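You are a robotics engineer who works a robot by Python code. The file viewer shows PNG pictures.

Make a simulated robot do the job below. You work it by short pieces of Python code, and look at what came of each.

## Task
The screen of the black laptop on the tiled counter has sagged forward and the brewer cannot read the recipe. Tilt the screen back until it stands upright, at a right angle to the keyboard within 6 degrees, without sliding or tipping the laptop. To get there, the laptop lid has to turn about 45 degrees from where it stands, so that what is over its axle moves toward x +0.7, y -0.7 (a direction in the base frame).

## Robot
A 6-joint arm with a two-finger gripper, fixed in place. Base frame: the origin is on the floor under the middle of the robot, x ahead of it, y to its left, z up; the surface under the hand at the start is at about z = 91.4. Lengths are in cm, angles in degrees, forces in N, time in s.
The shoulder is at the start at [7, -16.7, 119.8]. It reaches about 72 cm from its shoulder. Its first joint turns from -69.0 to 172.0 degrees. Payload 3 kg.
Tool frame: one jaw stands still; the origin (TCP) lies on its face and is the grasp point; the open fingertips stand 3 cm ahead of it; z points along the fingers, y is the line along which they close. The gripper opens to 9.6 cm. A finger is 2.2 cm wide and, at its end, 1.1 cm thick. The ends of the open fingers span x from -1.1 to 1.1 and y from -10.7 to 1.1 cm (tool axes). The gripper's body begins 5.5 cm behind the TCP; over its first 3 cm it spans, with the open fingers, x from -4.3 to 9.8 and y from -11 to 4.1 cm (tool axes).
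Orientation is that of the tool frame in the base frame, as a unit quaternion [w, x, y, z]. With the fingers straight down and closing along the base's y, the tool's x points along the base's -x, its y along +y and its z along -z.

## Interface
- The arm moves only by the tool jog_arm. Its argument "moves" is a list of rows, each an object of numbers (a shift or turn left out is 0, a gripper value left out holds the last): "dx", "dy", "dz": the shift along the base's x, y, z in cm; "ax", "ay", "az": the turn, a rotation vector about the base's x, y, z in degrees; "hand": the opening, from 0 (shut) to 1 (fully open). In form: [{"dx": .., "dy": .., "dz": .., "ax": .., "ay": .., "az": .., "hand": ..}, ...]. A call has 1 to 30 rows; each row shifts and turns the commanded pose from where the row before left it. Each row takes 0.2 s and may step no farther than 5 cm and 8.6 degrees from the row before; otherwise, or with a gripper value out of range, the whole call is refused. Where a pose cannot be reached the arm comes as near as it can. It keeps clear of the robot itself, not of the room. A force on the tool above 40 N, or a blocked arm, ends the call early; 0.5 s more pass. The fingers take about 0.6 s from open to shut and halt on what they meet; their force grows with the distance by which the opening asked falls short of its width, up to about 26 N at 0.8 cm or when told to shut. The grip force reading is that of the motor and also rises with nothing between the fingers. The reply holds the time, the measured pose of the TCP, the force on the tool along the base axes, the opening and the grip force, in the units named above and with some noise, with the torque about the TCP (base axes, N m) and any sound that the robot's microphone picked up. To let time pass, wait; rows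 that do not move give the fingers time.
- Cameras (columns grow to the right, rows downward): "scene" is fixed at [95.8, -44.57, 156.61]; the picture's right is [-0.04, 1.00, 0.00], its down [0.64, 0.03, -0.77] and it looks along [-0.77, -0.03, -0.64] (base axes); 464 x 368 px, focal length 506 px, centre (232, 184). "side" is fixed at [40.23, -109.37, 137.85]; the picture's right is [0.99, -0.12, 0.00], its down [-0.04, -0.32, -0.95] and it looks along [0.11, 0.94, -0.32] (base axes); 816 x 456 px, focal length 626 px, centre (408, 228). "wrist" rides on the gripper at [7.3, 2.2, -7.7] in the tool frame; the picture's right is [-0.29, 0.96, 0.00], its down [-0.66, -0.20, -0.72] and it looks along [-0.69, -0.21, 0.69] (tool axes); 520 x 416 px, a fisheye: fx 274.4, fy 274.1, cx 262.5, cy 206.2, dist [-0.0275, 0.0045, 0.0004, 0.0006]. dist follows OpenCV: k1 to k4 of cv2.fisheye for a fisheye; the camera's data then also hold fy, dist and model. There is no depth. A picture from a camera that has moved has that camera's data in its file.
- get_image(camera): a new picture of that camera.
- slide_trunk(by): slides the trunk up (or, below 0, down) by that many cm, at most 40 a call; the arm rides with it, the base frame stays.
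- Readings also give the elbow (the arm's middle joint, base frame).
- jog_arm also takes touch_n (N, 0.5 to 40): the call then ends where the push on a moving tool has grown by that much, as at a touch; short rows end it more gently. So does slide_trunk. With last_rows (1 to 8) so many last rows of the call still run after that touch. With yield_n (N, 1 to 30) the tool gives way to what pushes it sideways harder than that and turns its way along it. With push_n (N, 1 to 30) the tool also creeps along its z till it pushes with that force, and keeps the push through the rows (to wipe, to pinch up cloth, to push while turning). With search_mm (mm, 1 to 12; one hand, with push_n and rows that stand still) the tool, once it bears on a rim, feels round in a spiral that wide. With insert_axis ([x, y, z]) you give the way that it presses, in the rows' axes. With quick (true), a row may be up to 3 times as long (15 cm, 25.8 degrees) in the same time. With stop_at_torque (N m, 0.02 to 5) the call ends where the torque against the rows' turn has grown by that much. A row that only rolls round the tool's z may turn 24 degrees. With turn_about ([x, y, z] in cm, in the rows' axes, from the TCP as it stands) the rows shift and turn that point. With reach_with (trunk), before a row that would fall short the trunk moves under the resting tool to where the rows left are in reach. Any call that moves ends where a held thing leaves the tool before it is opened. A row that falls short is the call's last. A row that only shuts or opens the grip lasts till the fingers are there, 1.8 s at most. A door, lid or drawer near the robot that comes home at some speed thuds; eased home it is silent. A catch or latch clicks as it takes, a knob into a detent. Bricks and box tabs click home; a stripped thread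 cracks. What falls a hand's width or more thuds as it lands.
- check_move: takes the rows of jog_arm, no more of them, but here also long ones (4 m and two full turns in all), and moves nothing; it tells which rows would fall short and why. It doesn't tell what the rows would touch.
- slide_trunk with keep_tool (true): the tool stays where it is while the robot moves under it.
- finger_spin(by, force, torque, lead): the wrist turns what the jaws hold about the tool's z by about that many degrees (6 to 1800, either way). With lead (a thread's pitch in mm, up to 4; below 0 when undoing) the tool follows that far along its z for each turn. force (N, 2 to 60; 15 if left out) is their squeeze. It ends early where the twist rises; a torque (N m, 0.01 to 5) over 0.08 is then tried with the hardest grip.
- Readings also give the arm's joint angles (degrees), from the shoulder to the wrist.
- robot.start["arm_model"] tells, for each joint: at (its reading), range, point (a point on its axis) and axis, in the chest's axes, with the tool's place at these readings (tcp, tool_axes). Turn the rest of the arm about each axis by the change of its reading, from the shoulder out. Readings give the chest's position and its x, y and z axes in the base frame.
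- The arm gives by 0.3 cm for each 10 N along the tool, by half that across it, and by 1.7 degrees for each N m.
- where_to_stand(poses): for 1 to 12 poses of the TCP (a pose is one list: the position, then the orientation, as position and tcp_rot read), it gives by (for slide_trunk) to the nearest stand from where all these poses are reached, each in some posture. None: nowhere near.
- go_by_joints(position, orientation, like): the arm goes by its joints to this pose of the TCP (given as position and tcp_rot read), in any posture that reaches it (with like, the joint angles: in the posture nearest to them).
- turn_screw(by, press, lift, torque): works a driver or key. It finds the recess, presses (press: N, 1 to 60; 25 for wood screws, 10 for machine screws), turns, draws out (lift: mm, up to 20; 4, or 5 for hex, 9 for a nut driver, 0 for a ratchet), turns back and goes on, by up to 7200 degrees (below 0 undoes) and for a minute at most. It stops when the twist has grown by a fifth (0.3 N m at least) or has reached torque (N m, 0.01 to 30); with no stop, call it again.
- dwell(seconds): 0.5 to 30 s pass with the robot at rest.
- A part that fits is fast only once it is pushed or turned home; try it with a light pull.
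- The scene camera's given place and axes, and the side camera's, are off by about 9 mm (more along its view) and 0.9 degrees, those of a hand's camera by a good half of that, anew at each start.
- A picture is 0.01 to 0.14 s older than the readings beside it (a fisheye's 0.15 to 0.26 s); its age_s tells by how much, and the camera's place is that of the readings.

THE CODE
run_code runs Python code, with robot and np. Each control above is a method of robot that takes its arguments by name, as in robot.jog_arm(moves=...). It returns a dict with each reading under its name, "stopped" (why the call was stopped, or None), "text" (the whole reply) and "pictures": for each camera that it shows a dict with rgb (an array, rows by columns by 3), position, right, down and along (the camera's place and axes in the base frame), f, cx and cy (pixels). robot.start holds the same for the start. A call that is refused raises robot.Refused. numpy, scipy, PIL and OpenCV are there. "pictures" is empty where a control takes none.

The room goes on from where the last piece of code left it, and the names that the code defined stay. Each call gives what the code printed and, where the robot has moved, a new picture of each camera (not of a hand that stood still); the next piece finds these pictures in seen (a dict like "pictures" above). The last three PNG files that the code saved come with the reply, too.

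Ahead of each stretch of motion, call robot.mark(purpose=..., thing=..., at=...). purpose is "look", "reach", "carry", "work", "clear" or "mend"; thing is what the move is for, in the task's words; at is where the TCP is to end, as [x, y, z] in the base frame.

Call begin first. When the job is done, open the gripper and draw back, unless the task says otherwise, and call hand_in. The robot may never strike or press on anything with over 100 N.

Request:
begin()

```text
The code runs in /workdir/runs/start0.
time_s: 0.0
position: [42.12, -51.03, 121.9]
tcp_rot: [0.001, 0.0, 1.0, 0.0]
ft_force: [-0.3, 0.8, 0.9]
wrist_torque: [0.01, -0.02, -0.02]
grip_width: 9.61
grip_force: 0.1
joint angles: [-45.4, 145.3, 0.0, 25.7, 155.8, -102.1, -31.7]
elbow: [24.39, -31.59, 132.92]
trunk travel left (down, up): [-77.6, 16.4]
chest position: [0.14, -0.35, 119.89]
chest axes: [[1.0, 0.0, -0.0008], [0.0, 1.0, 0.0028], [0.0008, -0.0028, 1.0]]
at 0 s; pictures: scene, wrist, side
```

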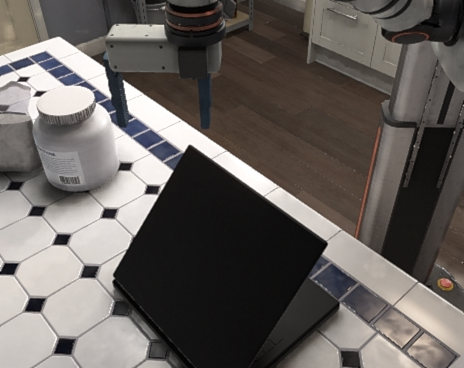

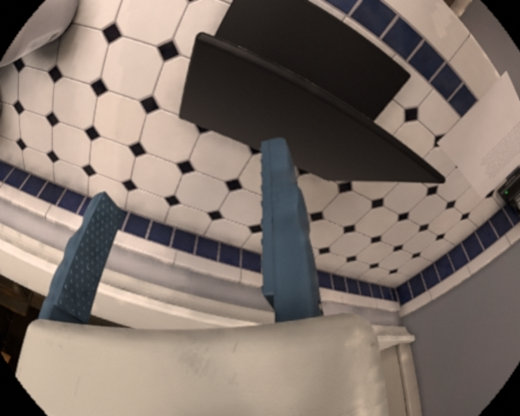

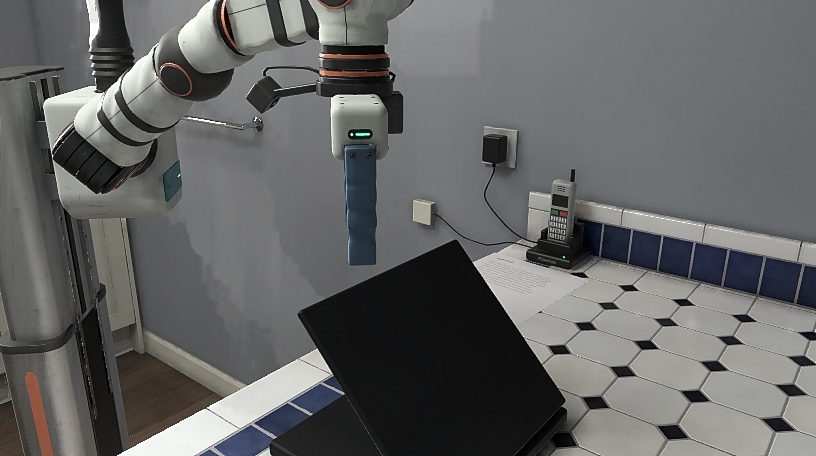

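```python
from PIL import Image
import cv2
print(robot.start.keys())
print(robot.start['arm_model'])
P=robot.start['pictures']
for k,p in P.items():
    print(k,{a:b for a,b in p.items() if a!='rgb'})
    im=p['rgb'].astype(float)/255
    im=(im**0.55*255).astype(np.uint8)
    s=3 if k!='side' else 2
    Image.fromarray(cv2.resize(im,None,fx=s,fy=s,interpolation=cv2.INTER_CUBIC)).save(k+'.png')
```

```text
dict_keys(['stopped', 'text', 'time_s', 'position', 'tcp_rot', 'ft_force', 'wrist_torque', 'grip_width', 'grip_force', 'joint angles', 'elbow', 'trunk travel left (down, up)', 'chest position', 'chest axes', 'pictures', 'arm_model'])
{'at': [-45.37, 145.32, 0.0, 25.73, 155.77, -102.13, -31.68], 'range': [[-66.0, 170.0], [-23.0, 147.0], [0.0, 0.0], [2.0, 144.0], [-164.0, 164.0], [-115.0, 115.0], [-172.0, 172.0]], 'point': [[6.9, -9.93, 0.03], [6.9, -16.36, 0.05], [11.51, -20.83, 4.62], [24.19, -31.26, 13.31], [30.1, -36.22, 17.56], [41.91, -50.17, 21.37], [41.92, -50.2, 15.87]], 'axis': [[0.0, -1.0, 0.0028], [-0.7031, 0.002, 0.7111], [0.0, 0.0, 0.0], [0.4046, 0.8234, 0.3978], [0.832, -0.512, 0.2136], [-0.5248, -0.8512, 0.0035], [0.0013, -0.0048, -1.0]], 'slides': [False, False, False, False, False, False, False], 'tcp': [41.93, -50.26, 2.37], 'tool_axes': [[-1.0, -0.0005, -0.0013], [-0.0005, 1.0, -0.0048], [0.0013, -0.0048, -1.0]]}
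scene {'position': array([ 95.8 , -44.57, 156.61]), 'right': array([-0.0444,  0.999 ,  0.    ]), 'down': array([ 0.6421,  0.0285, -0.7661]), 'along': array([-0.7653, -0.034 , -0.6427]), 'f': 505.5, 'cx': 232.0, 'cy': 184.0, 'age_s': 0.036}
wrist {'position': array([ 34.75, -48.81, 129.5 ]), 'right': array([ 2.932e-01,  9.560e-01, -1.000e-04]), 'down': array([ 0.6601, -0.2023,  0.7234]), 'along': array([ 0.6916, -0.2121, -0.6904]), 'f': 274.4, 'cx': 262.5, 'cy': 206.2, 'fy': 274.1, 'dist': array([-0.0275,  0.0045,  0.0004,  0.0006]), 'model': 'fisheye', 'age_s': 0.194}
side {'position': array([  40.23, -109.37,  137.85]), 'right': array([ 0.9933, -0.1159,  0.    ]), 'down': array([-0.0372, -0.3189, -0.9471]), 'along': array([ 0.1098,  0.9407, -0.3211]), 'f': 626.4, 'cx': 408.0, 'cy': 228.0, 'age_s': 0.02}
at 0 s; pictures: scene.png, wrist.png, side.png
```

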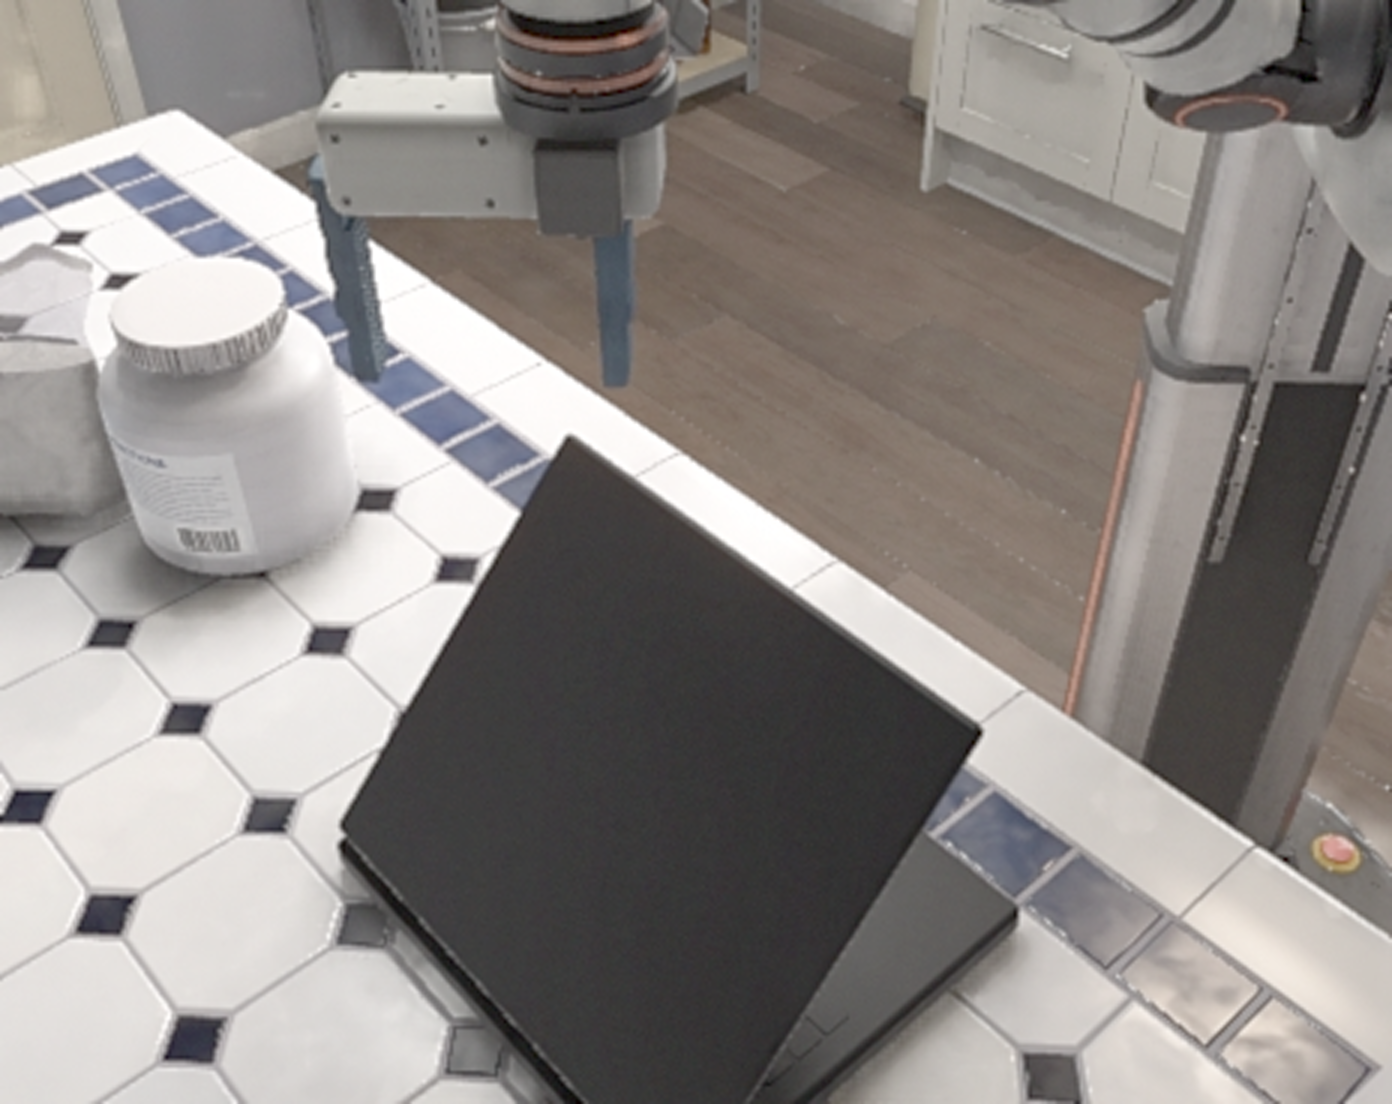

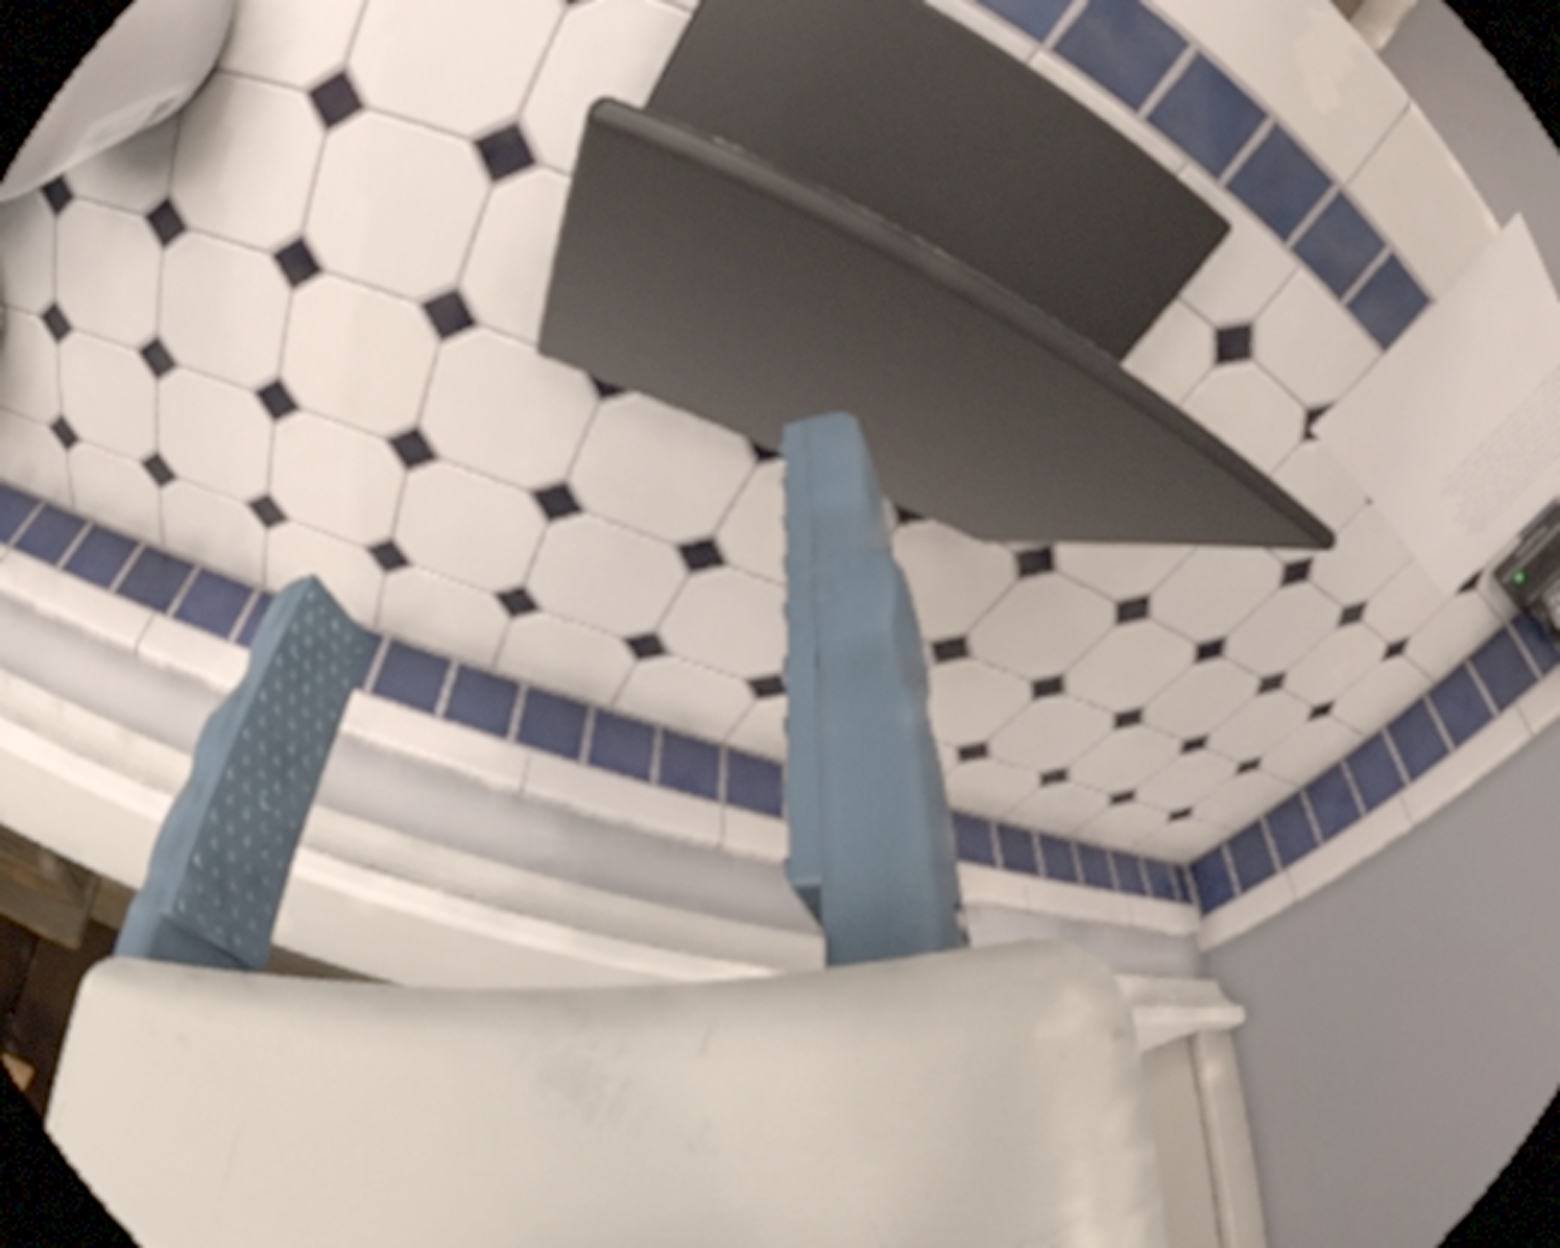

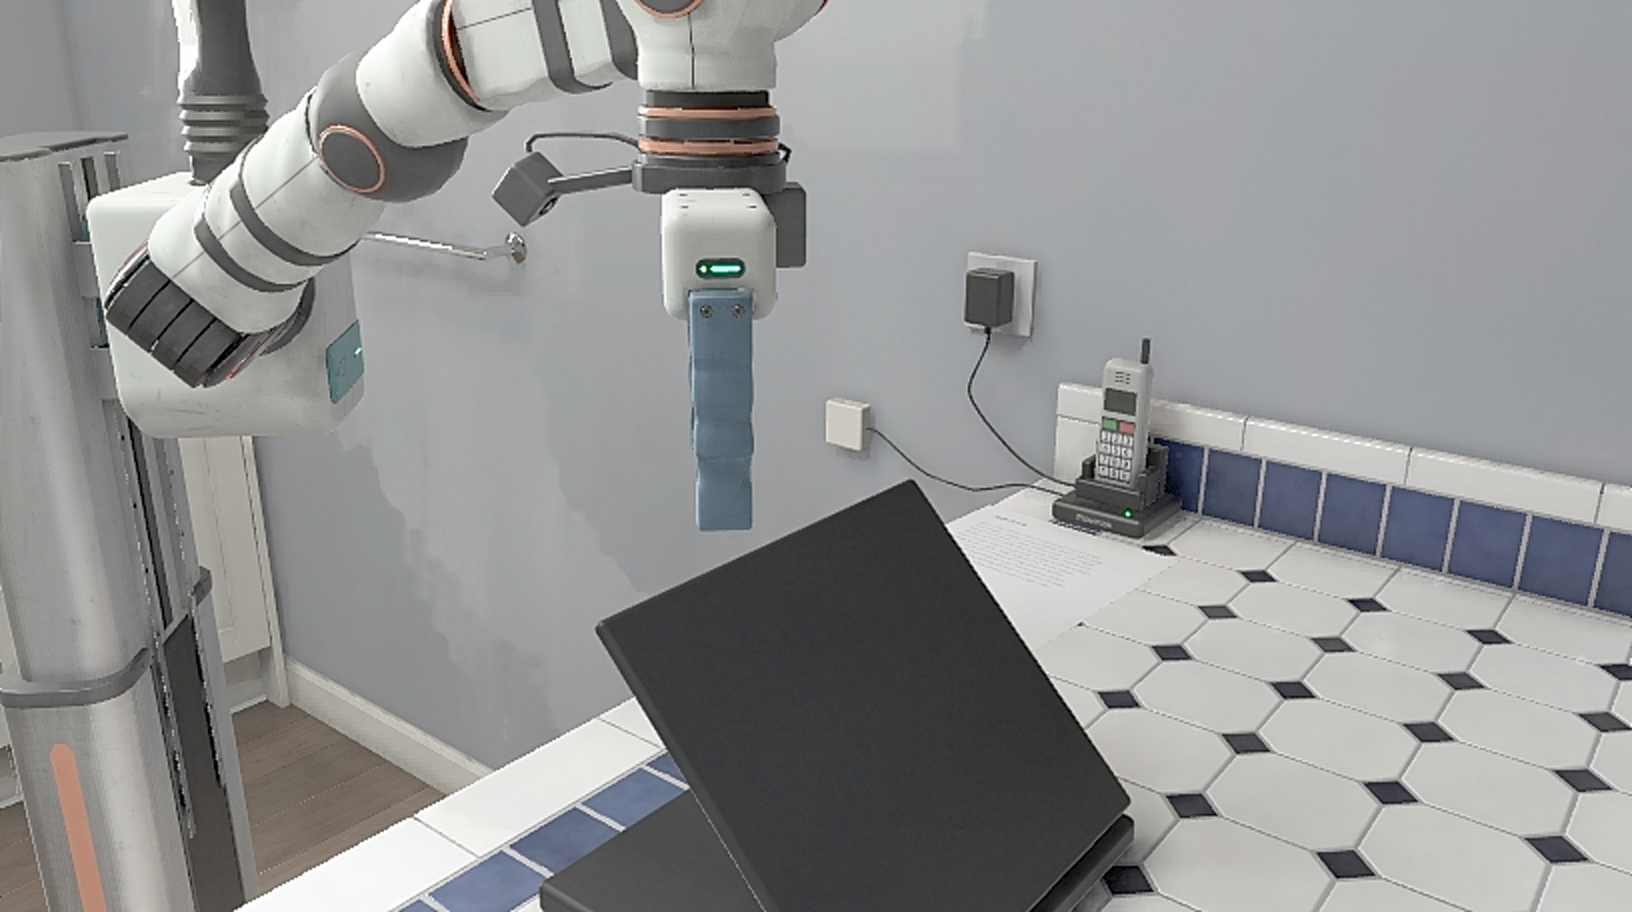

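```python
def ray(p,uv):
    u,v=uv
    if p.get('model')=='fisheye':
        K=np.array([[p['f'],0,p['cx']],[0,p['fy'],p['cy']],[0,0,1]])
        x,y=cv2.fisheye.undistortPoints(np.array([[[u,v]]],float),K,np.array(p['dist']))[0,0]
    else:
        x,y=(u-p['cx'])/p['f'],(v-p['cy'])/p['f']
    d=p['along']+x*p['right']+y*p['down']
    return np.array(p['position']),d/np.linalg.norm(d)
def proj(p,X):
    d=np.array(X)-p['position']; x,y,z=d@p['right'],d@p['down'],d@p['along']
    if p.get('model')=='fisheye':
        r=np.hypot(x,y); th=np.arctan2(r,z); k=p['dist']
        td=th*(1+k[0]*th**2+k[1]*th**4+k[2]*th**6+k[3]*th**8)
        return np.array([p['cx']+p['f']*td*x/r,p['cy']+p['fy']*td*y/r])
    return np.array([p['cx']+p['f']*x/z,p['cy']+p['f']*y/z])
def tri(obs,PP=None):
    PP=PP or P
    A=np.zeros((3,3));b=np.zeros(3);R=[]
    for c,uv in obs.items():
        o,d=ray(PP[c],uv);M=np.eye(3)-np.outer(d,d);A+=M;b+=M@o;R.append((o,M))
    X=np.linalg.solve(A,b)
    return X,[round(np.linalg.norm(M@(X-o)),2) for o,M in R]
def onz(p,uv,z):
    o,d=ray(p,uv);return o+d*(z-o[2])/d[2]
obs={'TA':{'scene':(570/3,438/3),'side':(600/2,627/2),'wrist':(598/3,104/3)},
'TB':{'scene':(980/3,733/3),'side':(912/2,480/2),'wrist':(1333/3,545/3)},
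'HA':{'scene':(341/3,824/3),'wrist':(540/3,350/3)},
'HB':{'side':(1130/2,802/2),'wrist':(985/3,540/3)},
'FB':{'scene':(1017/3,908/3),'wrist':(1230/3,228/3)}}
for k,o in obs.items(): print(k,*tri(o))
avg={}
for c in P:
    ims=[robot.get_image(camera=c)['pictures'][c]['rgb'].astype(float) for i in range(8)]
    avg[c]=np.mean(ims,0)
def crop(im,u,v,r=20,s=10,g=0.55):
    im=np.pad(im,((r,r),(r,r),(0,0)))
    u=int(u);v=int(v)
    a=((im[v:v+2*r,u:u+2*r]/255.)**g*255).astype(np.uint8)
    a=cv2.resize(a,None,fx=s,fy=s,interpolation=cv2.INTER_CUBIC)
    cv2.putText(a,f"{u-r},{v-r}",(3,14),0,0.5,(255,0,0),1)
    return a
def sheet(items,name,n=4,**kw):
    cs=[crop(*i,**kw) for i in items]
    while len(cs)%n: cs.append(np.zeros_like(cs[0]))
    Image.fromarray(np.vstack([np.hstack(cs[i:i+n]) for i in range(0,len(cs),n)])).save(name)
sheet([(avg['scene'],*x) for x in [(190,150),(320,245),(120,280),(335,305),(205,120),(122,120)]],'a.png',3)
sheet([(avg['side'],*x) for x in [(305,315),(455,245),(560,405),(280,440),(362,255),(560,430)]],'b.png',3)
sheet([(avg['wrist'],*x) for x in [(205,40),(435,178),(185,115),(330,178),(405,76),(275,145)]],'c.png',3)
```

```text
TA [ 35.92940016 -53.72155905 111.76548761] [np.float64(1.31), np.float64(1.15), np.float64(0.54)]
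TB [ 54.39884788 -35.56803642 111.67822426] [np.float64(1.01), np.float64(0.98), np.float64(0.13)]
HA [ 47.18865542 -64.3842952   97.24170847] [np.float64(0.17), np.float64(0.17)]
HB [ 66.90806383 -46.88929628  93.93867228] [np.float64(0.37), np.float64(0.37)]
FB [ 49.84371325 -31.5741946   95.61682153] [np.float64(0.66), np.float64(0.66)]
at 0 s; pictures: a.png, b.png, c.png
```

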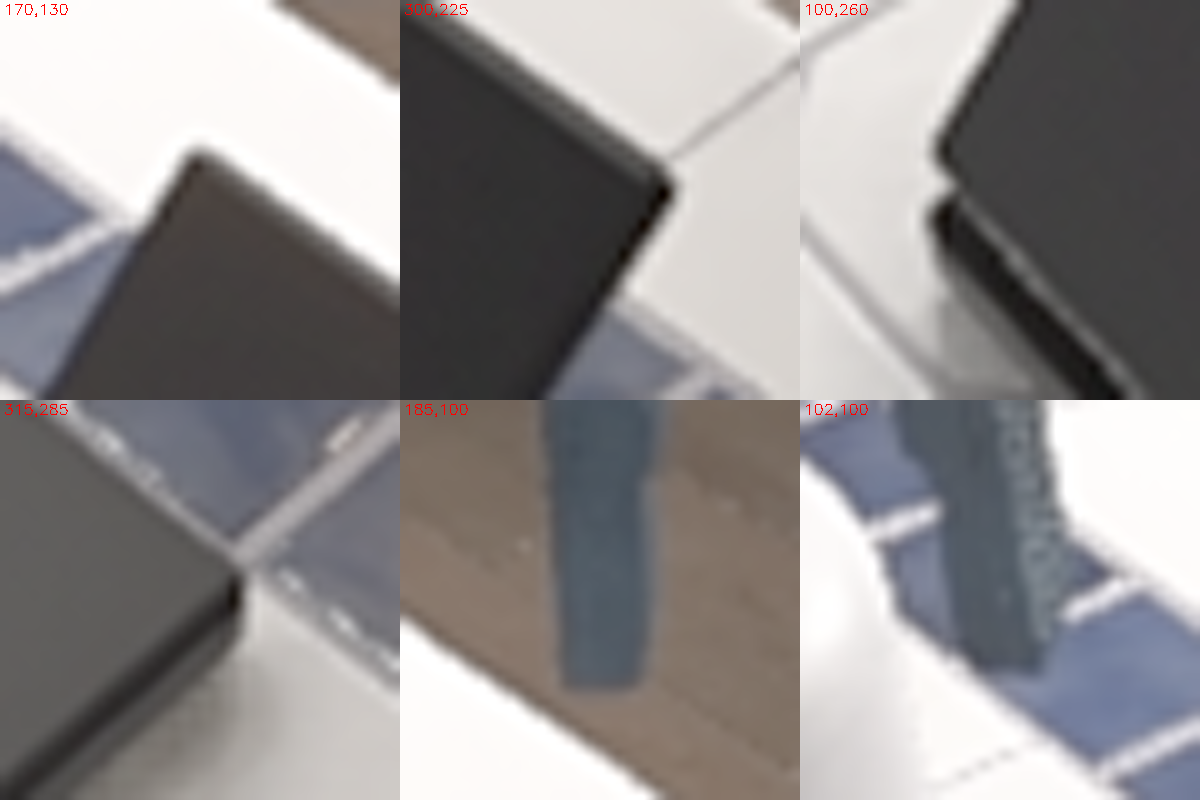

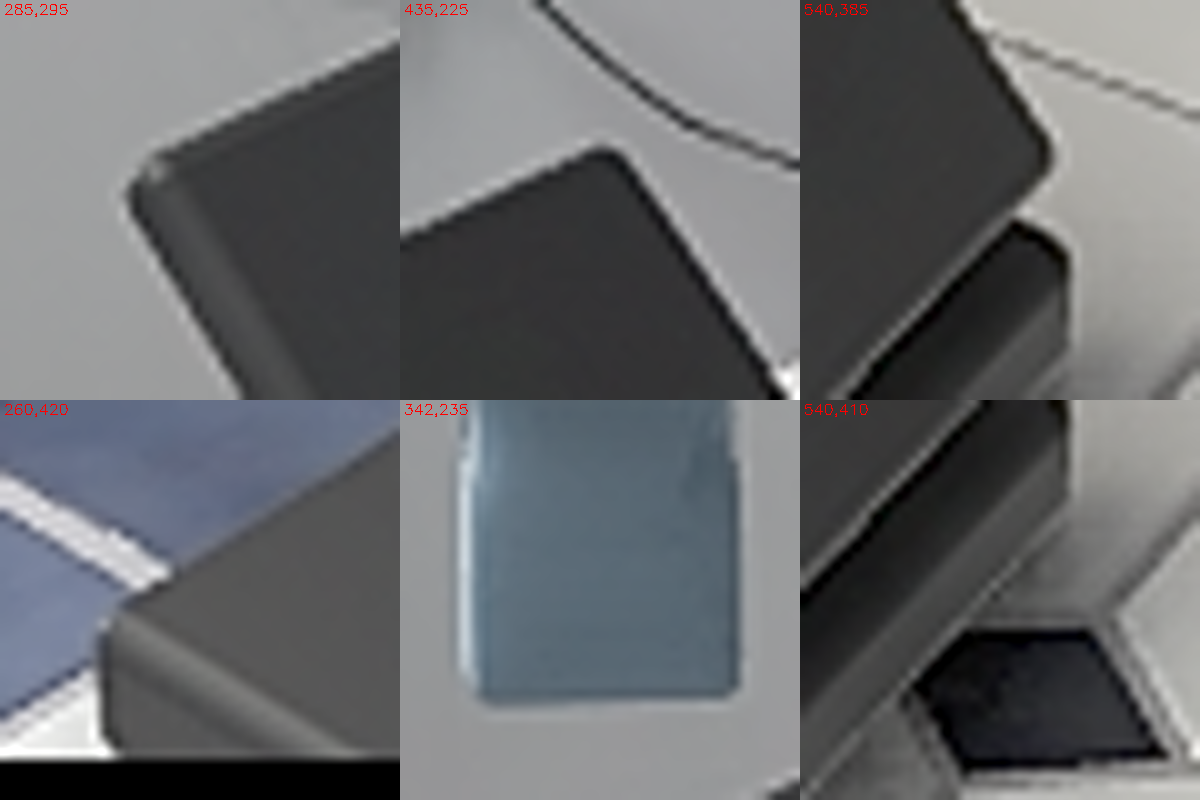

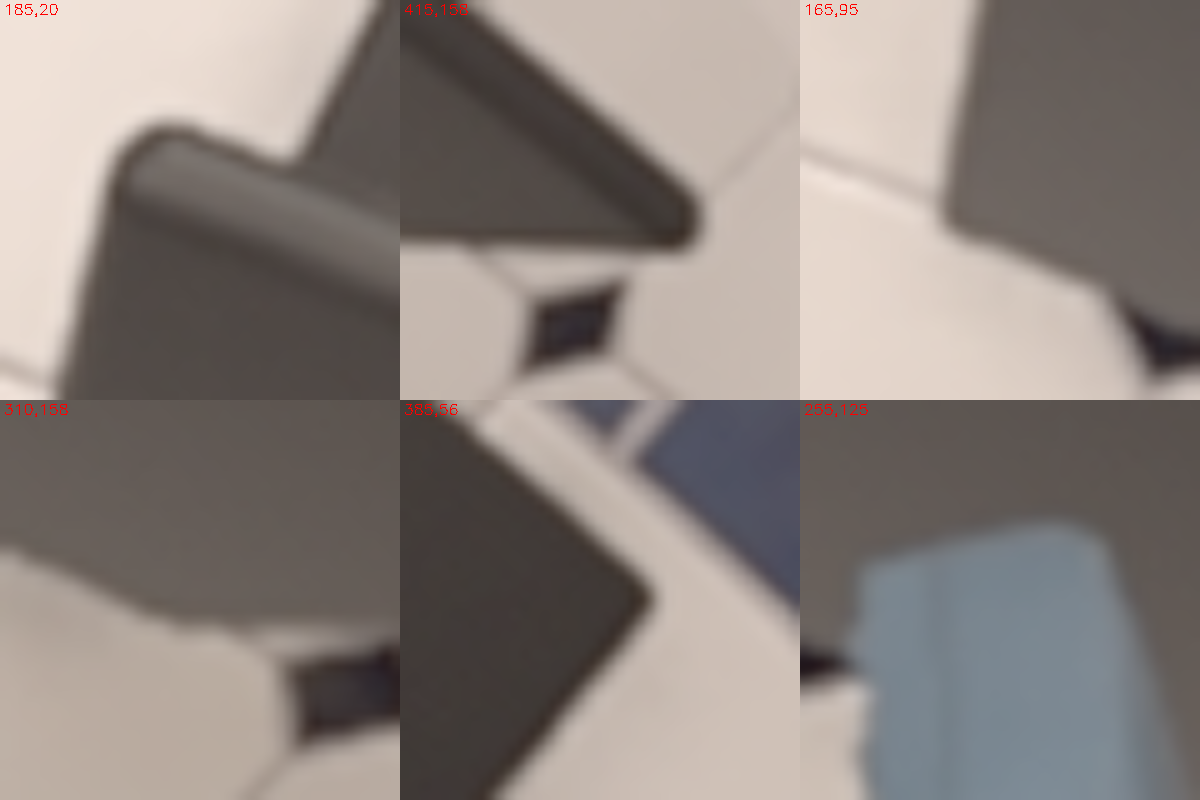

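```python
from scipy import ndimage as ndi
dia={'scene':[(x/3,y/3) for x,y in [(376,499),(456,569),(44,556),(111,633),(329,639),(185,717),(28,805),(270,813),(105,913),(194,1039),(1052,1077),(69,237),(366,925),(474,1050)]],
'side':[(x/2,y/2) for x,y in [(1256,576),(1366,605),(1487,636),(1215,611),(1331,644),(1459,681),(1603,721),(1169,652),(1291,689),(1428,731),(1579,780),(1116,699),(1246,742),(1390,792),(1553,849),(1190,805),(1343,863)]],
'wrist':[(x/3,y/3) for x,y in [(336,98),(505,151),(165,220),(297,261),(449,313),(56,321),(156,357),(276,398),(410,447),(554,500),(700,553),(64,432),(158,468),(266,510),(388,555),(516,601),(645,645),(1233,343),(1132,609),(949,649),(1047,686),(1210,649),(1296,572),(1352,613),(1128,718),(973,752),(1054,776),(1194,744),(1271,683)]]}
dc={}
for c,L in dia.items():
    g=avg[c].mean(2);out=[]
    for u,v in L:
        r=16;u0=max(int(u)-r,0);v0=max(int(v)-r,0)
        w=g[v0:int(v)+r,u0:int(u)+r];ce=g[int(v),int(u)]
        th=(ce+np.percentile(w,65))/2
        lab,_=ndi.label(ndi.binary_opening(w<th,np.ones((2,2))))
        l=lab[int(v)-v0,int(u)-u0]
        if l==0: continue
        cy,cx=ndi.center_of_mass(lab==l)
        uv=np.array([cx+u0+.5,cy+v0+.5])
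        if np.linalg.norm(uv-(u,v))>1.5: uv=np.array([u,v])
        out.append(uv)
        X=onz(P[c],uv,91.4)
        print(c,uv.round(1),X[:2].round(1),round((X[0]+X[1])/2**.5,1),round((X[0]-X[1])/2**.5,1))
    dc[c]=out
```

```text
scene [124.9 167.1] [ 13.7 -70.6] -40.3 59.6
scene [152.3 189.8] [ 20.6 -63.7] -30.5 59.6
scene [ 14.7 185.3] [ 20.5 -91.4] -50.2 79.2
scene [ 37.6 210.9] [ 27.7 -84.3] -40.0 79.2
scene [109.5 213.6] [ 27.8 -70.6] -30.3 69.6
scene [ 62.1 239.6] [ 34.8 -77.5] -30.2 79.4
scene [  9.1 269. ] [ 41.9 -84.3] -30.0 89.2
scene [ 89.9 271.9] [ 41.9 -70.6] -20.3 79.6
scene [ 35.2 305. ] [ 48.9 -77.4] -20.2 89.3
scene [ 64.9 346.5] [ 55.9 -70.6] -10.4 89.4
scene [350.6 359.3] [ 56.1 -29.5] 18.8 60.5
scene [23.3 79.5] [ -22.7 -105.5] -90.6 58.6
scene [122.  308.3] [ 48.9 -63.7] -10.5 79.7
scene [158. 350.] [ 55.8 -57. ] -0.8 79.8
side [628.5 288. ] [ 91.7 -11.3] 56.8 72.8
side [683.5 302.5] [ 98.3 -18.1] 56.7 82.3
side [744.7 318.6] [105. -25.] 56.6 91.9
side [607.5 305.5] [ 84.9 -17.8] 47.5 72.6
side [666.3 322.4] [ 91.7 -24.8] 47.3 82.3
side [730.4 340.6] [ 98.3 -31.5] 47.2 91.8
side [802.4 361. ] [104.9 -38.2] 47.2 101.2
side [585.9 326.3] [ 78.4 -24.6] 38.1 72.8
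side [646.  345.2] [ 85.  -31.3] 37.9 82.3
side [714.5 366.2] [ 91.7 -38.1] 38.0 91.8
side [789.5 390. ] [ 98.1 -44.7] 37.7 101.0
side [558.  349.5] [ 71.6 -31.1] 28.6 72.6
side [623.  371.6] [ 78.4 -37.9] 28.6 82.3
side [695.3 396.4] [ 85.  -44.7] 28.5 91.7
side [776.5 424.5] [ 91.5 -51.3] 28.4 101.0
side [595.5 402.7] [ 71.7 -44.5] 19.2 82.2
side [672.8 432.2] [ 78.4 -51.3] 19.2 91.7
wrist [111.9  33.3] [ 32.  -70.7] -27.4 72.6
wrist [168.4  50.8] [ 38.7 -63.9] -17.8 72.6
wrist [55.3 73.5] [ 31.8 -84.3] -37.1 82.1
wrist [99.2 87.5] [ 38.7 -77.5] -27.4 82.2
wrist [149.8 104.7] [ 45.5 -70.7] -17.8 82.2
wrist [ 18.8 107.5] [ 31.9 -98.2] -46.9 92.0
wrist [ 52.5 119.2] [ 38.7 -91.3] -37.2 91.9
wrist [ 92.3 133.2] [ 45.5 -84.4] -27.5 91.9
wrist [137.5 149.5] [ 52.3 -77.6] -17.9 91.8
wrist [185.8 167.2] [ 59.1 -70.8] -8.3 91.8
wrist [233.8 185. ] [ 65.9 -64. ] 1.3 91.8
wrist [ 21.5 144.5] [  38.8 -105.2] -47.0 101.8
wrist [ 52.9 156.6] [ 45.5 -98.2] -37.3 101.7
wrist [ 89.2 170.5] [ 52.4 -91.4] -27.6 101.6
wrist [129.6 185.4] [ 59.2 -84.5] -17.9 101.6
wrist [172.7 200.7] [ 66.  -77.6] -8.2 101.5
wrist [215.3 215.4] [ 72.7 -70.9] 1.3 101.5
wrist [411.4 114.6] [ 58.9 -30.1] 20.4 63.0
wrist [377.5 203.3] [ 79.2 -36.9] 29.9 82.1
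wrist [316.7 216.4] [ 79.3 -50.4] 20.4 91.7
wrist [349.5 229. ] [ 86.1 -43.6] 30.0 91.7
wrist [403.2 216.9] [ 86.  -30.2] 39.5 82.1
wrist [432.3 190.7] [ 79.1 -23.4] 39.4 72.5
wrist [450.5 204.9] [ 85.9 -16.8] 48.8 72.6
wrist [376.1 239.6] [ 92.8 -36.9] 39.5 91.7
wrist [324.3 250.9] [ 93.  -50.5] 30.1 101.4
wrist [351.5 258.9] [ 99.6 -43.6] 39.6 101.3
wrist [398.  248.2] [ 99.5 -30.2] 49.0 91.7
wrist [423.8 227.8] [ 92.6 -23.5] 48.9 82.1
at 0 s; pictures: none, as the robot has not moved
```

```python
from scipy.optimize import least_squares
from scipy.spatial.transform import Rotation as Rot
cams=['scene','side','wrist']
def adj(p,x):
    q=dict(p);R=Rot.from_rotvec(np.radians(x[3:6]))
    q['position']=p['position']+x[:3]
    for k in('right','down','along'): q[k]=R.apply(p[k])
    return q
def qR(q): return Rot.from_quat([q[1],q[2],q[3],q[0]])
T0=np.array(robot.start['position']);R0=qR(robot.start['tcp_rot'])
tl=lambda v:T0+R0.apply(v)
G=[]
for c in cams:
    for uv in dc[c]:
        X=onz(P[c],uv,91.4);a=(X[0]+X[1])/2**.5;b=(X[0]-X[1])/2**.5
        if c=='scene': a+=2.5;b+=3
        G.append((c,uv,round((a-20.4)/9.6),round((b-63)/9.6)))
F=[('scene',(205.3,129.0),tl([-1.1,0.55,3])),('scene',(122.5,127.2),tl([-1.1,-10.15,3])),
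('side',(349.3,265.6),tl([1.1,-10.7,3])),('side',(376,264.8),tl([-1.1,-10.7,3])),
('wrist',(261.2,141.8),tl([1.1,0,3])),('wrist',(104.7,191.5),tl([1.1,-9.6,3]))]
for c,uv,X in F: print(c,uv,proj(P[c],X))
# lid back-face corners, base corners
LO=[('scene',(189.6,145.0),'TA'),('scene',(326.0,244.0),'TB'),('scene',(113.2,275.3),'HA'),
('side',(300.8,310.5),'TA'),('side',(456.3,239.2),'TB'),('side',(566,400.5),'HB'),
('wrist',(195.5,39.0),'TA'),('wrist',(444,183.2),'TB'),('wrist',(179,117.5),'HA'),('wrist',(327,180.7),'HB')]
def lidpt(y,n):
    cx,cy,cz,yaw,ang,W,L=y
    e=np.array([np.cos(np.radians(yaw)),np.sin(np.radians(yaw)),0]);f=np.array([-e[1],e[0],0])
    d=f*np.cos(np.radians(ang))+np.array([0,0,1])*np.sin(np.radians(ang))
    return np.array([cx,cy,cz])+e*W/2*(1 if n[1]=='B' else -1)+d*L*(n[0]=='T')
def res(x):
    Q={c:adj(P[c],x[6*i:6*i+6]) for i,c in enumerate(cams)}
    gx,gy,gyaw,p1,p2,gz=x[18:24];r=[]
    e=np.array([np.cos(np.radians(gyaw)),np.sin(np.radians(gyaw)),0]);f=np.array([e[1],-e[0],0])
    for c,uv,i,j in G: r+=list((proj(Q[c],np.array([gx,gy,gz])+e*i*p1+f*j*p2)-uv)/0.5)
    for c,uv,X in F: r+=list((proj(Q[c],X)-uv)/(3 if c=='wrist' else 1))
    for c,uv,n in LO: r+=list((proj(Q[c],lidpt(x[24:31],n))-uv)/1.2)
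    for i,s in enumerate([1,1,.55]): r+=list(x[6*i:6*i+3]/(.7*s))+list(x[6*i+3:6*i+6]/(.6*s))
    r.append((gz-91.4)/0.2)
    return np.array(r)
x0=np.r_[np.zeros(18),58.9,-30.1,45,9.6,9.6,91.4,57,-56,95,45,45,27,22]
s=least_squares(res,x0,loss='soft_l1');x=s.x
np.set_printoptions(precision=2,suppress=True)
print(x[:18].reshape(3,6),x[18:24],x[24:]);r=res(x);print(np.std(r[:2*len(G)]),r[2*len(G):])
Q={c:adj(P[c],x[6*i:6*i+6]) for i,c in enumerate(cams)};XC=x.copy()
for n in['TA','TB','HA','HB']: print(n,lidpt(x[24:],n))
FB=tri({'scene':(339.5,302.5),'wrist':(411,75.7)},Q);print(FB)
zb=FB[0][2]
print('FA',onz(Q['side'],(270,442),zb),'RB',onz(Q['side'],(567,410),zb),'RA',onz(Q['scene'],(112.6,281),zb))
```

```text
scene (205.3, 129.0) [204.09651016 144.61827259]
scene (122.5, 127.2) [121.16673845 142.46825501]
side (349.3, 265.6) [349.88076773 261.5094894 ]
side (376, 264.8) [376.87381931 260.300737  ]
wrist (261.2, 141.8) [256.28383539 138.22301735]
wrist (104.7, 191.5) [102.6770935  187.03202846]
[[ 0.42  0.5  -0.15 -0.41 -1.43  0.39]
 [-0.1   0.51  0.11  0.04 -0.34 -0.09]
 [-0.15 -0.13 -0.07  0.47  0.1  -0.13]] [ 58.76 -30.    44.8    9.53   9.54  91.42] [ 57.38 -56.24  94.41  44.76  45.71  26.39  23.51]
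0.6390139337833278 [ 0.28  0.2   0.5   0.11 -0.22  0.06  0.31 -0.25 -0.85  0.12 -0.22 -0.12
 -0.38 -0.27  0.23 -0.68 -0.59 -0.01 -0.14  0.53  0.28  0.08 -0.32  0.1
  0.6  -0.03 -0.2   0.42 -0.04  0.07  0.29 -0.07  0.6   0.71 -0.21 -0.68
 -2.38  0.64 -0.14  0.73  0.16  0.06 -0.57 -0.14 -0.39 -0.34 -0.19  1.43
  0.3  -0.38  0.12]
TA [ 36.46 -53.87 111.23]
TB [ 55.19 -35.29 111.23]
HA [ 48.01 -65.53  94.41]
HB [ 66.75 -46.95  94.41]
(array([ 50.71, -30.87,  93.33]), [np.float64(0.02), np.float64(0.02)])
FA [ 32.06 -49.48  93.33] RB [ 66.89 -47.32  93.33] RA [ 48.29 -65.63  93.33]
at 0 s; pictures: none, as the robot has not moved
```

```python
yaw=np.radians(44.8)
e=np.array([np.cos(yaw),np.sin(yaw),0]);f=np.array([-e[1],e[0],0]);Z=np.array([0,0,1.])
def ld(a): return f*np.cos(np.radians(a))+Z*np.sin(np.radians(a))
def ln(a): return -f*np.sin(np.radians(a))+Z*np.cos(np.radians(a))   # back normal
def toolR(t):  # t: lean from vertical, toward the keyboard
    z=-ld(90-t);y=-ln(90-t);return Rot.from_matrix(np.c_[np.cross(y,z),y,z])
a0=45.7
E0=XC[24:27]+23.4*ld(a0)-0.7*ln(a0)   # screen-side top edge
H=XC[24:27]-0.5*ln(a0)
def edge(a): return H+Rot.from_rotvec(e*np.radians(a-a0)).apply(E0-H)
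print(E0,H,edge(90))
def rows(poses,p0,R0):
    out=[]
    for p,R,h in poses:
        d=p-p0;w=np.degrees((R*R0.inv()).as_rotvec())
        r=dict(zip(['dx','dy','dz','ax','ay','az'],map(float,np.r_[d,w])))
        if h is not None:r['hand']=float(h)
        out.append(r);p0,R0=p,R
    return out
t0,t1=35,-3
def pushpose(a,gap=0,back=0):
    R=toolR(t0+(t1-t0)*(a-a0)/(90-a0))
    return edge(a)+R.apply([0,gap,-1.2-back]),R
pp,Rp=pushpose(a0,1.2,4)
ctrl=pp+Rp.apply([0,0,-4.5])
app=[]
N=11
for i in range(1,N+1):
    u=i/N;u=0.5*u+0.5*(3*u*u-2*u**3)
    app.append(((1-u)**2*T0+2*u*(1-u)*ctrl+u*u*pp,Rot.from_rotvec((Rp*R0.inv()).as_rotvec()*u)*R0,1-0.64*u))
print(pp)
rest=[(*pushpose(a0,1.2),None)]+[(*pushpose(a),None) for a in np.linspace(a0,92,10)]+[(*pushpose(90,1.2,8),None)]
for r in rows(app,T0,R0):print({k:round(v,2) for k,v in r.items()})
print(robot.check_move(moves=rows(app+rest,T0,R0))['text'])
```

```text
[ 45.52 -44.29 110.66] [ 57.13 -55.98  94.06] [ 56.99 -55.84 117.46]
[ 42.72 -41.47 114.24]
{'dx': -0.13, 'dy': 1.26, 'dz': -0.45, 'ax': -1.9, 'ay': -0.77, 'az': 2.47, 'hand': 0.96}
{'dx': -0.14, 'dy': 1.57, 'dz': -0.61, 'ax': -2.57, 'ay': -1.05, 'az': 3.35, 'hand': 0.91}
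{'dx': -0.12, 'dy': 1.68, 'dz': -0.73, 'ax': -3.09, 'ay': -1.26, 'az': 4.04, 'hand': 0.85}
{'dx': -0.08, 'dy': 1.61, 'dz': -0.81, 'ax': -3.47, 'ay': -1.42, 'az': 4.53, 'hand': 0.79}
{'dx': -0.01, 'dy': 1.39, 'dz': -0.86, 'ax': -3.69, 'ay': -1.51, 'az': 4.82, 'hand': 0.72}
{'dx': 0.07, 'dy': 1.08, 'dz': -0.87, 'ax': -3.77, 'ay': -1.54, 'az': 4.92, 'hand': 0.64}
{'dx': 0.14, 'dy': 0.73, 'dz': -0.84, 'ax': -3.69, 'ay': -1.51, 'az': 4.82, 'hand': 0.57}
{'dx': 0.2, 'dy': 0.39, 'dz': -0.79, 'ax': -3.47, 'ay': -1.42, 'az': 4.53, 'hand': 0.51}
{'dx': 0.24, 'dy': 0.1, 'dz': -0.7, 'ax': -3.09, 'ay': -1.26, 'az': 4.04, 'hand': 0.45}
{'dx': 0.24, 'dy': -0.09, 'dz': -0.57, 'ax': -2.57, 'ay': -1.05, 'az': 3.35, 'hand': 0.4}
{'dx': 0.2, 'dy': -0.17, 'dz': -0.42, 'ax': -1.9, 'ay': -0.77, 'az': 2.47, 'hand': 0.36}
would fall short: row 17, 18, 19, 20, 21, 22, 23 (row 17: joint 2 at its end (1 is at the shoulder); short by 0.5 cm and 1.0 degrees; no clear posture reaches the last pose from here; with reach_with the robot looks for a place from which the rows are in reach)
at 0 s; pictures: scene, wrist, side
```

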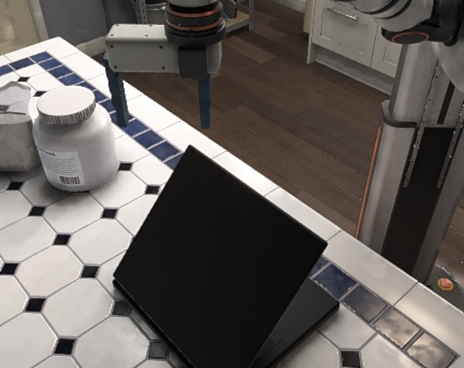

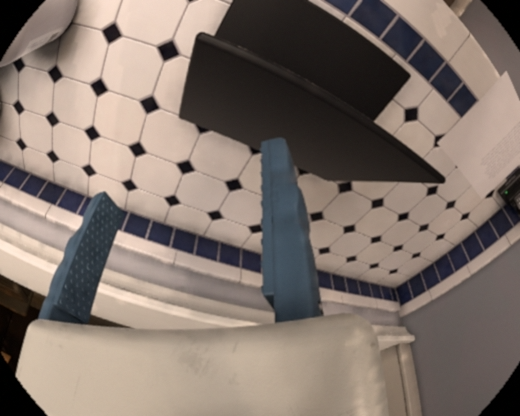

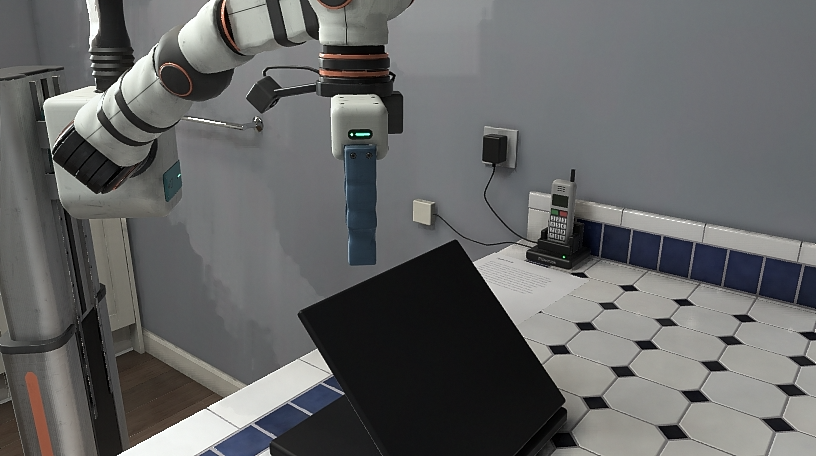

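```python
M=robot.start['arm_model'];C0=np.array(robot.start['chest position']);CA=np.array(robot.start['chest axes']).T
idx=[0,1,3,4,5,6]
at=np.array(M['at'])[idx];rg=np.array(M['range'])[idx];pt=np.array(M['point'])[idx];ax=np.array(M['axis'])[idx];ax/=np.linalg.norm(ax,axis=1)[:,None]
def fk(q,dz=0):
    p=np.array(M['tcp']);R=np.array(M['tool_axes']).T
    for i in range(5,-1,-1):
        r=cv2.Rodrigues(ax[i]*np.radians(q[i]-at[i]))[0];p=pt[i]+r@(p-pt[i]);R=r@R
    return C0+[0,0,dz]+CA@p,CA@R
def ik(p,R,q0,dz):
    Rm=R.as_matrix()
    def r(q):
        a,b=fk(q,dz);return np.r_[a-p,20*cv2.Rodrigues(b@Rm.T)[0].ravel()]
    s=least_squares(r,np.clip(q0,rg[:,0]+.01,rg[:,1]-.01),bounds=(rg[:,0],rg[:,1]));return s.x,np.linalg.norm(s.fun)
def quat(R): q=R.as_quat();return [float(q[3]),*map(float,q[:3])]
for t1 in(-3,10):
  ps=[pushpose(a0,1.2,4)]+[pushpose(a) for a in np.linspace(a0,91,5)]+[pushpose(90,1.2,5)]
  print(robot.where_to_stand(poses=[list(map(float,p))+quat(R) for p,R in ps])['text'])
  for dz in(0,8,12,16):
    q=at.copy();print(t1,dz)
    for p,R in ps:
        q,er=ik(p,R,q,dz);print('  ',q.round(0),round(er,2))
```

```text
by: None
-3 0
   [  6. 106. 124.  72. -80.  -8.] 0.0
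   [ -4. 111. 117.  71. -69.  -8.] 0.0
   [-19. 137.  93. 113. -54. -31.] 0.0
   [-40. 147.  54. 148. -67. -62.] 0.94
   [-55. 147.  25. 162. -79. -75.] 5.32
   [-59. 147.  20. 164. -79. -76.] 10.67
   [-52. 147.  21. 162. -83. -76.] 10.88
-3 8
   [  2.  80. 126.  49. -91. -12.] 0.0
   [  16.   51.  113.   27. -102.  -36.] 0.0
   [  41.   41.   91.   22. -112.  -55.] 0.0
   [  69.   33.   53.    8. -109.  -71.] 0.0
   [ 94.  31.  12.  -4. -92. -76.] 3.66
   [ 93.  32.  12.  -2. -90. -77.] 9.42
   [ 99.  31.  12.  -6. -95. -77.] 9.0
-3 12
   [ -8.  83. 125.  45. -82.  -6.] 0.0
   [-26. 105. 116.  50. -58.   6.] 0.0
   [-31. 127. 100.  90. -43. -13.] 0.0
   [-50. 145.  62. 146. -51. -57.] 0.0
   [-66. 147.  31. 164. -67. -72.] 3.55
   [-66. 147.  30. 164. -67. -73.] 9.26
   [-64. 147.  24. 164. -75. -74.] 8.4
-3 16
   [-23.  93. 124.  42. -68.   5.] 0.0
   [-37. 110. 113.  44. -49.  17.] 0.0
   [-38. 126.  99.  84. -37.  -7.] 0.0
   [-56. 145.  62. 148. -45. -57.] 0.0
   [-66. 147.  39. 163. -60. -70.] 3.78
   [-66. 146.  36. 164. -60. -72.] 9.47
   [-66. 147.  28. 164. -70. -73.] 8.09
by: None
10 0
   [  6. 106. 124.  72. -80.  -8.] 0.0
   [ -4. 111. 117.  71. -69.  -8.] 0.0
   [-16. 134.  98. 104. -53. -25.] 0.0
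   [-34. 146.  64. 139. -59. -54.] 0.0
   [-50. 147.  35. 156. -69. -71.] 3.17
   [-58. 147.  22. 162. -72. -76.] 7.4
   [-49. 147.  27. 159. -75. -75.] 7.05
10 8
   [  2.  80. 126.  49. -91. -12.] 0.0
   [  16.   51.  113.   27. -102.  -36.] 0.0
   [  37.   42.   95.   22. -110.  -52.] 0.0
   [  60.   35.   66.   11. -108.  -67.] 0.0
   [ 93.  30.  12.  -6. -87. -76.] 1.16
   [ 93.  31.  12.  -4. -83. -77.] 6.09
   [ 99.  30.  11.  -8. -90. -77.] 4.89
10 12
   [ -8.  83. 125.  45. -82.  -6.] 0.0
   [-26. 105. 116.  50. -58.   6.] 0.0
   [-29. 123. 103.  79. -45.  -7.] 0.0
   [-42. 140.  78. 126. -41. -41.] 0.0
   [-66. 147.  33. 162. -61. -71.] 1.25
   [-66. 147.  32. 162. -59. -71.] 5.95
   [-64. 147.  24. 164. -70. -74.] 4.36
10 16
   [-23.  93. 124.  42. -68.   5.] 0.0
   [-37. 110. 113.  44. -49.  17.] 0.0
   [-37. 123. 102.  73. -39.  -0.] 0.0
   [-48. 140.  78. 124. -35. -38.] 0.0
   [-66. 147.  41. 159. -52. -67.] 1.38
   [-66. 146.  39. 160. -52. -69.] 6.25
   [-66. 147.  29. 164. -64. -73.] 4.03
at 0 s; pictures: scene, wrist, side
```

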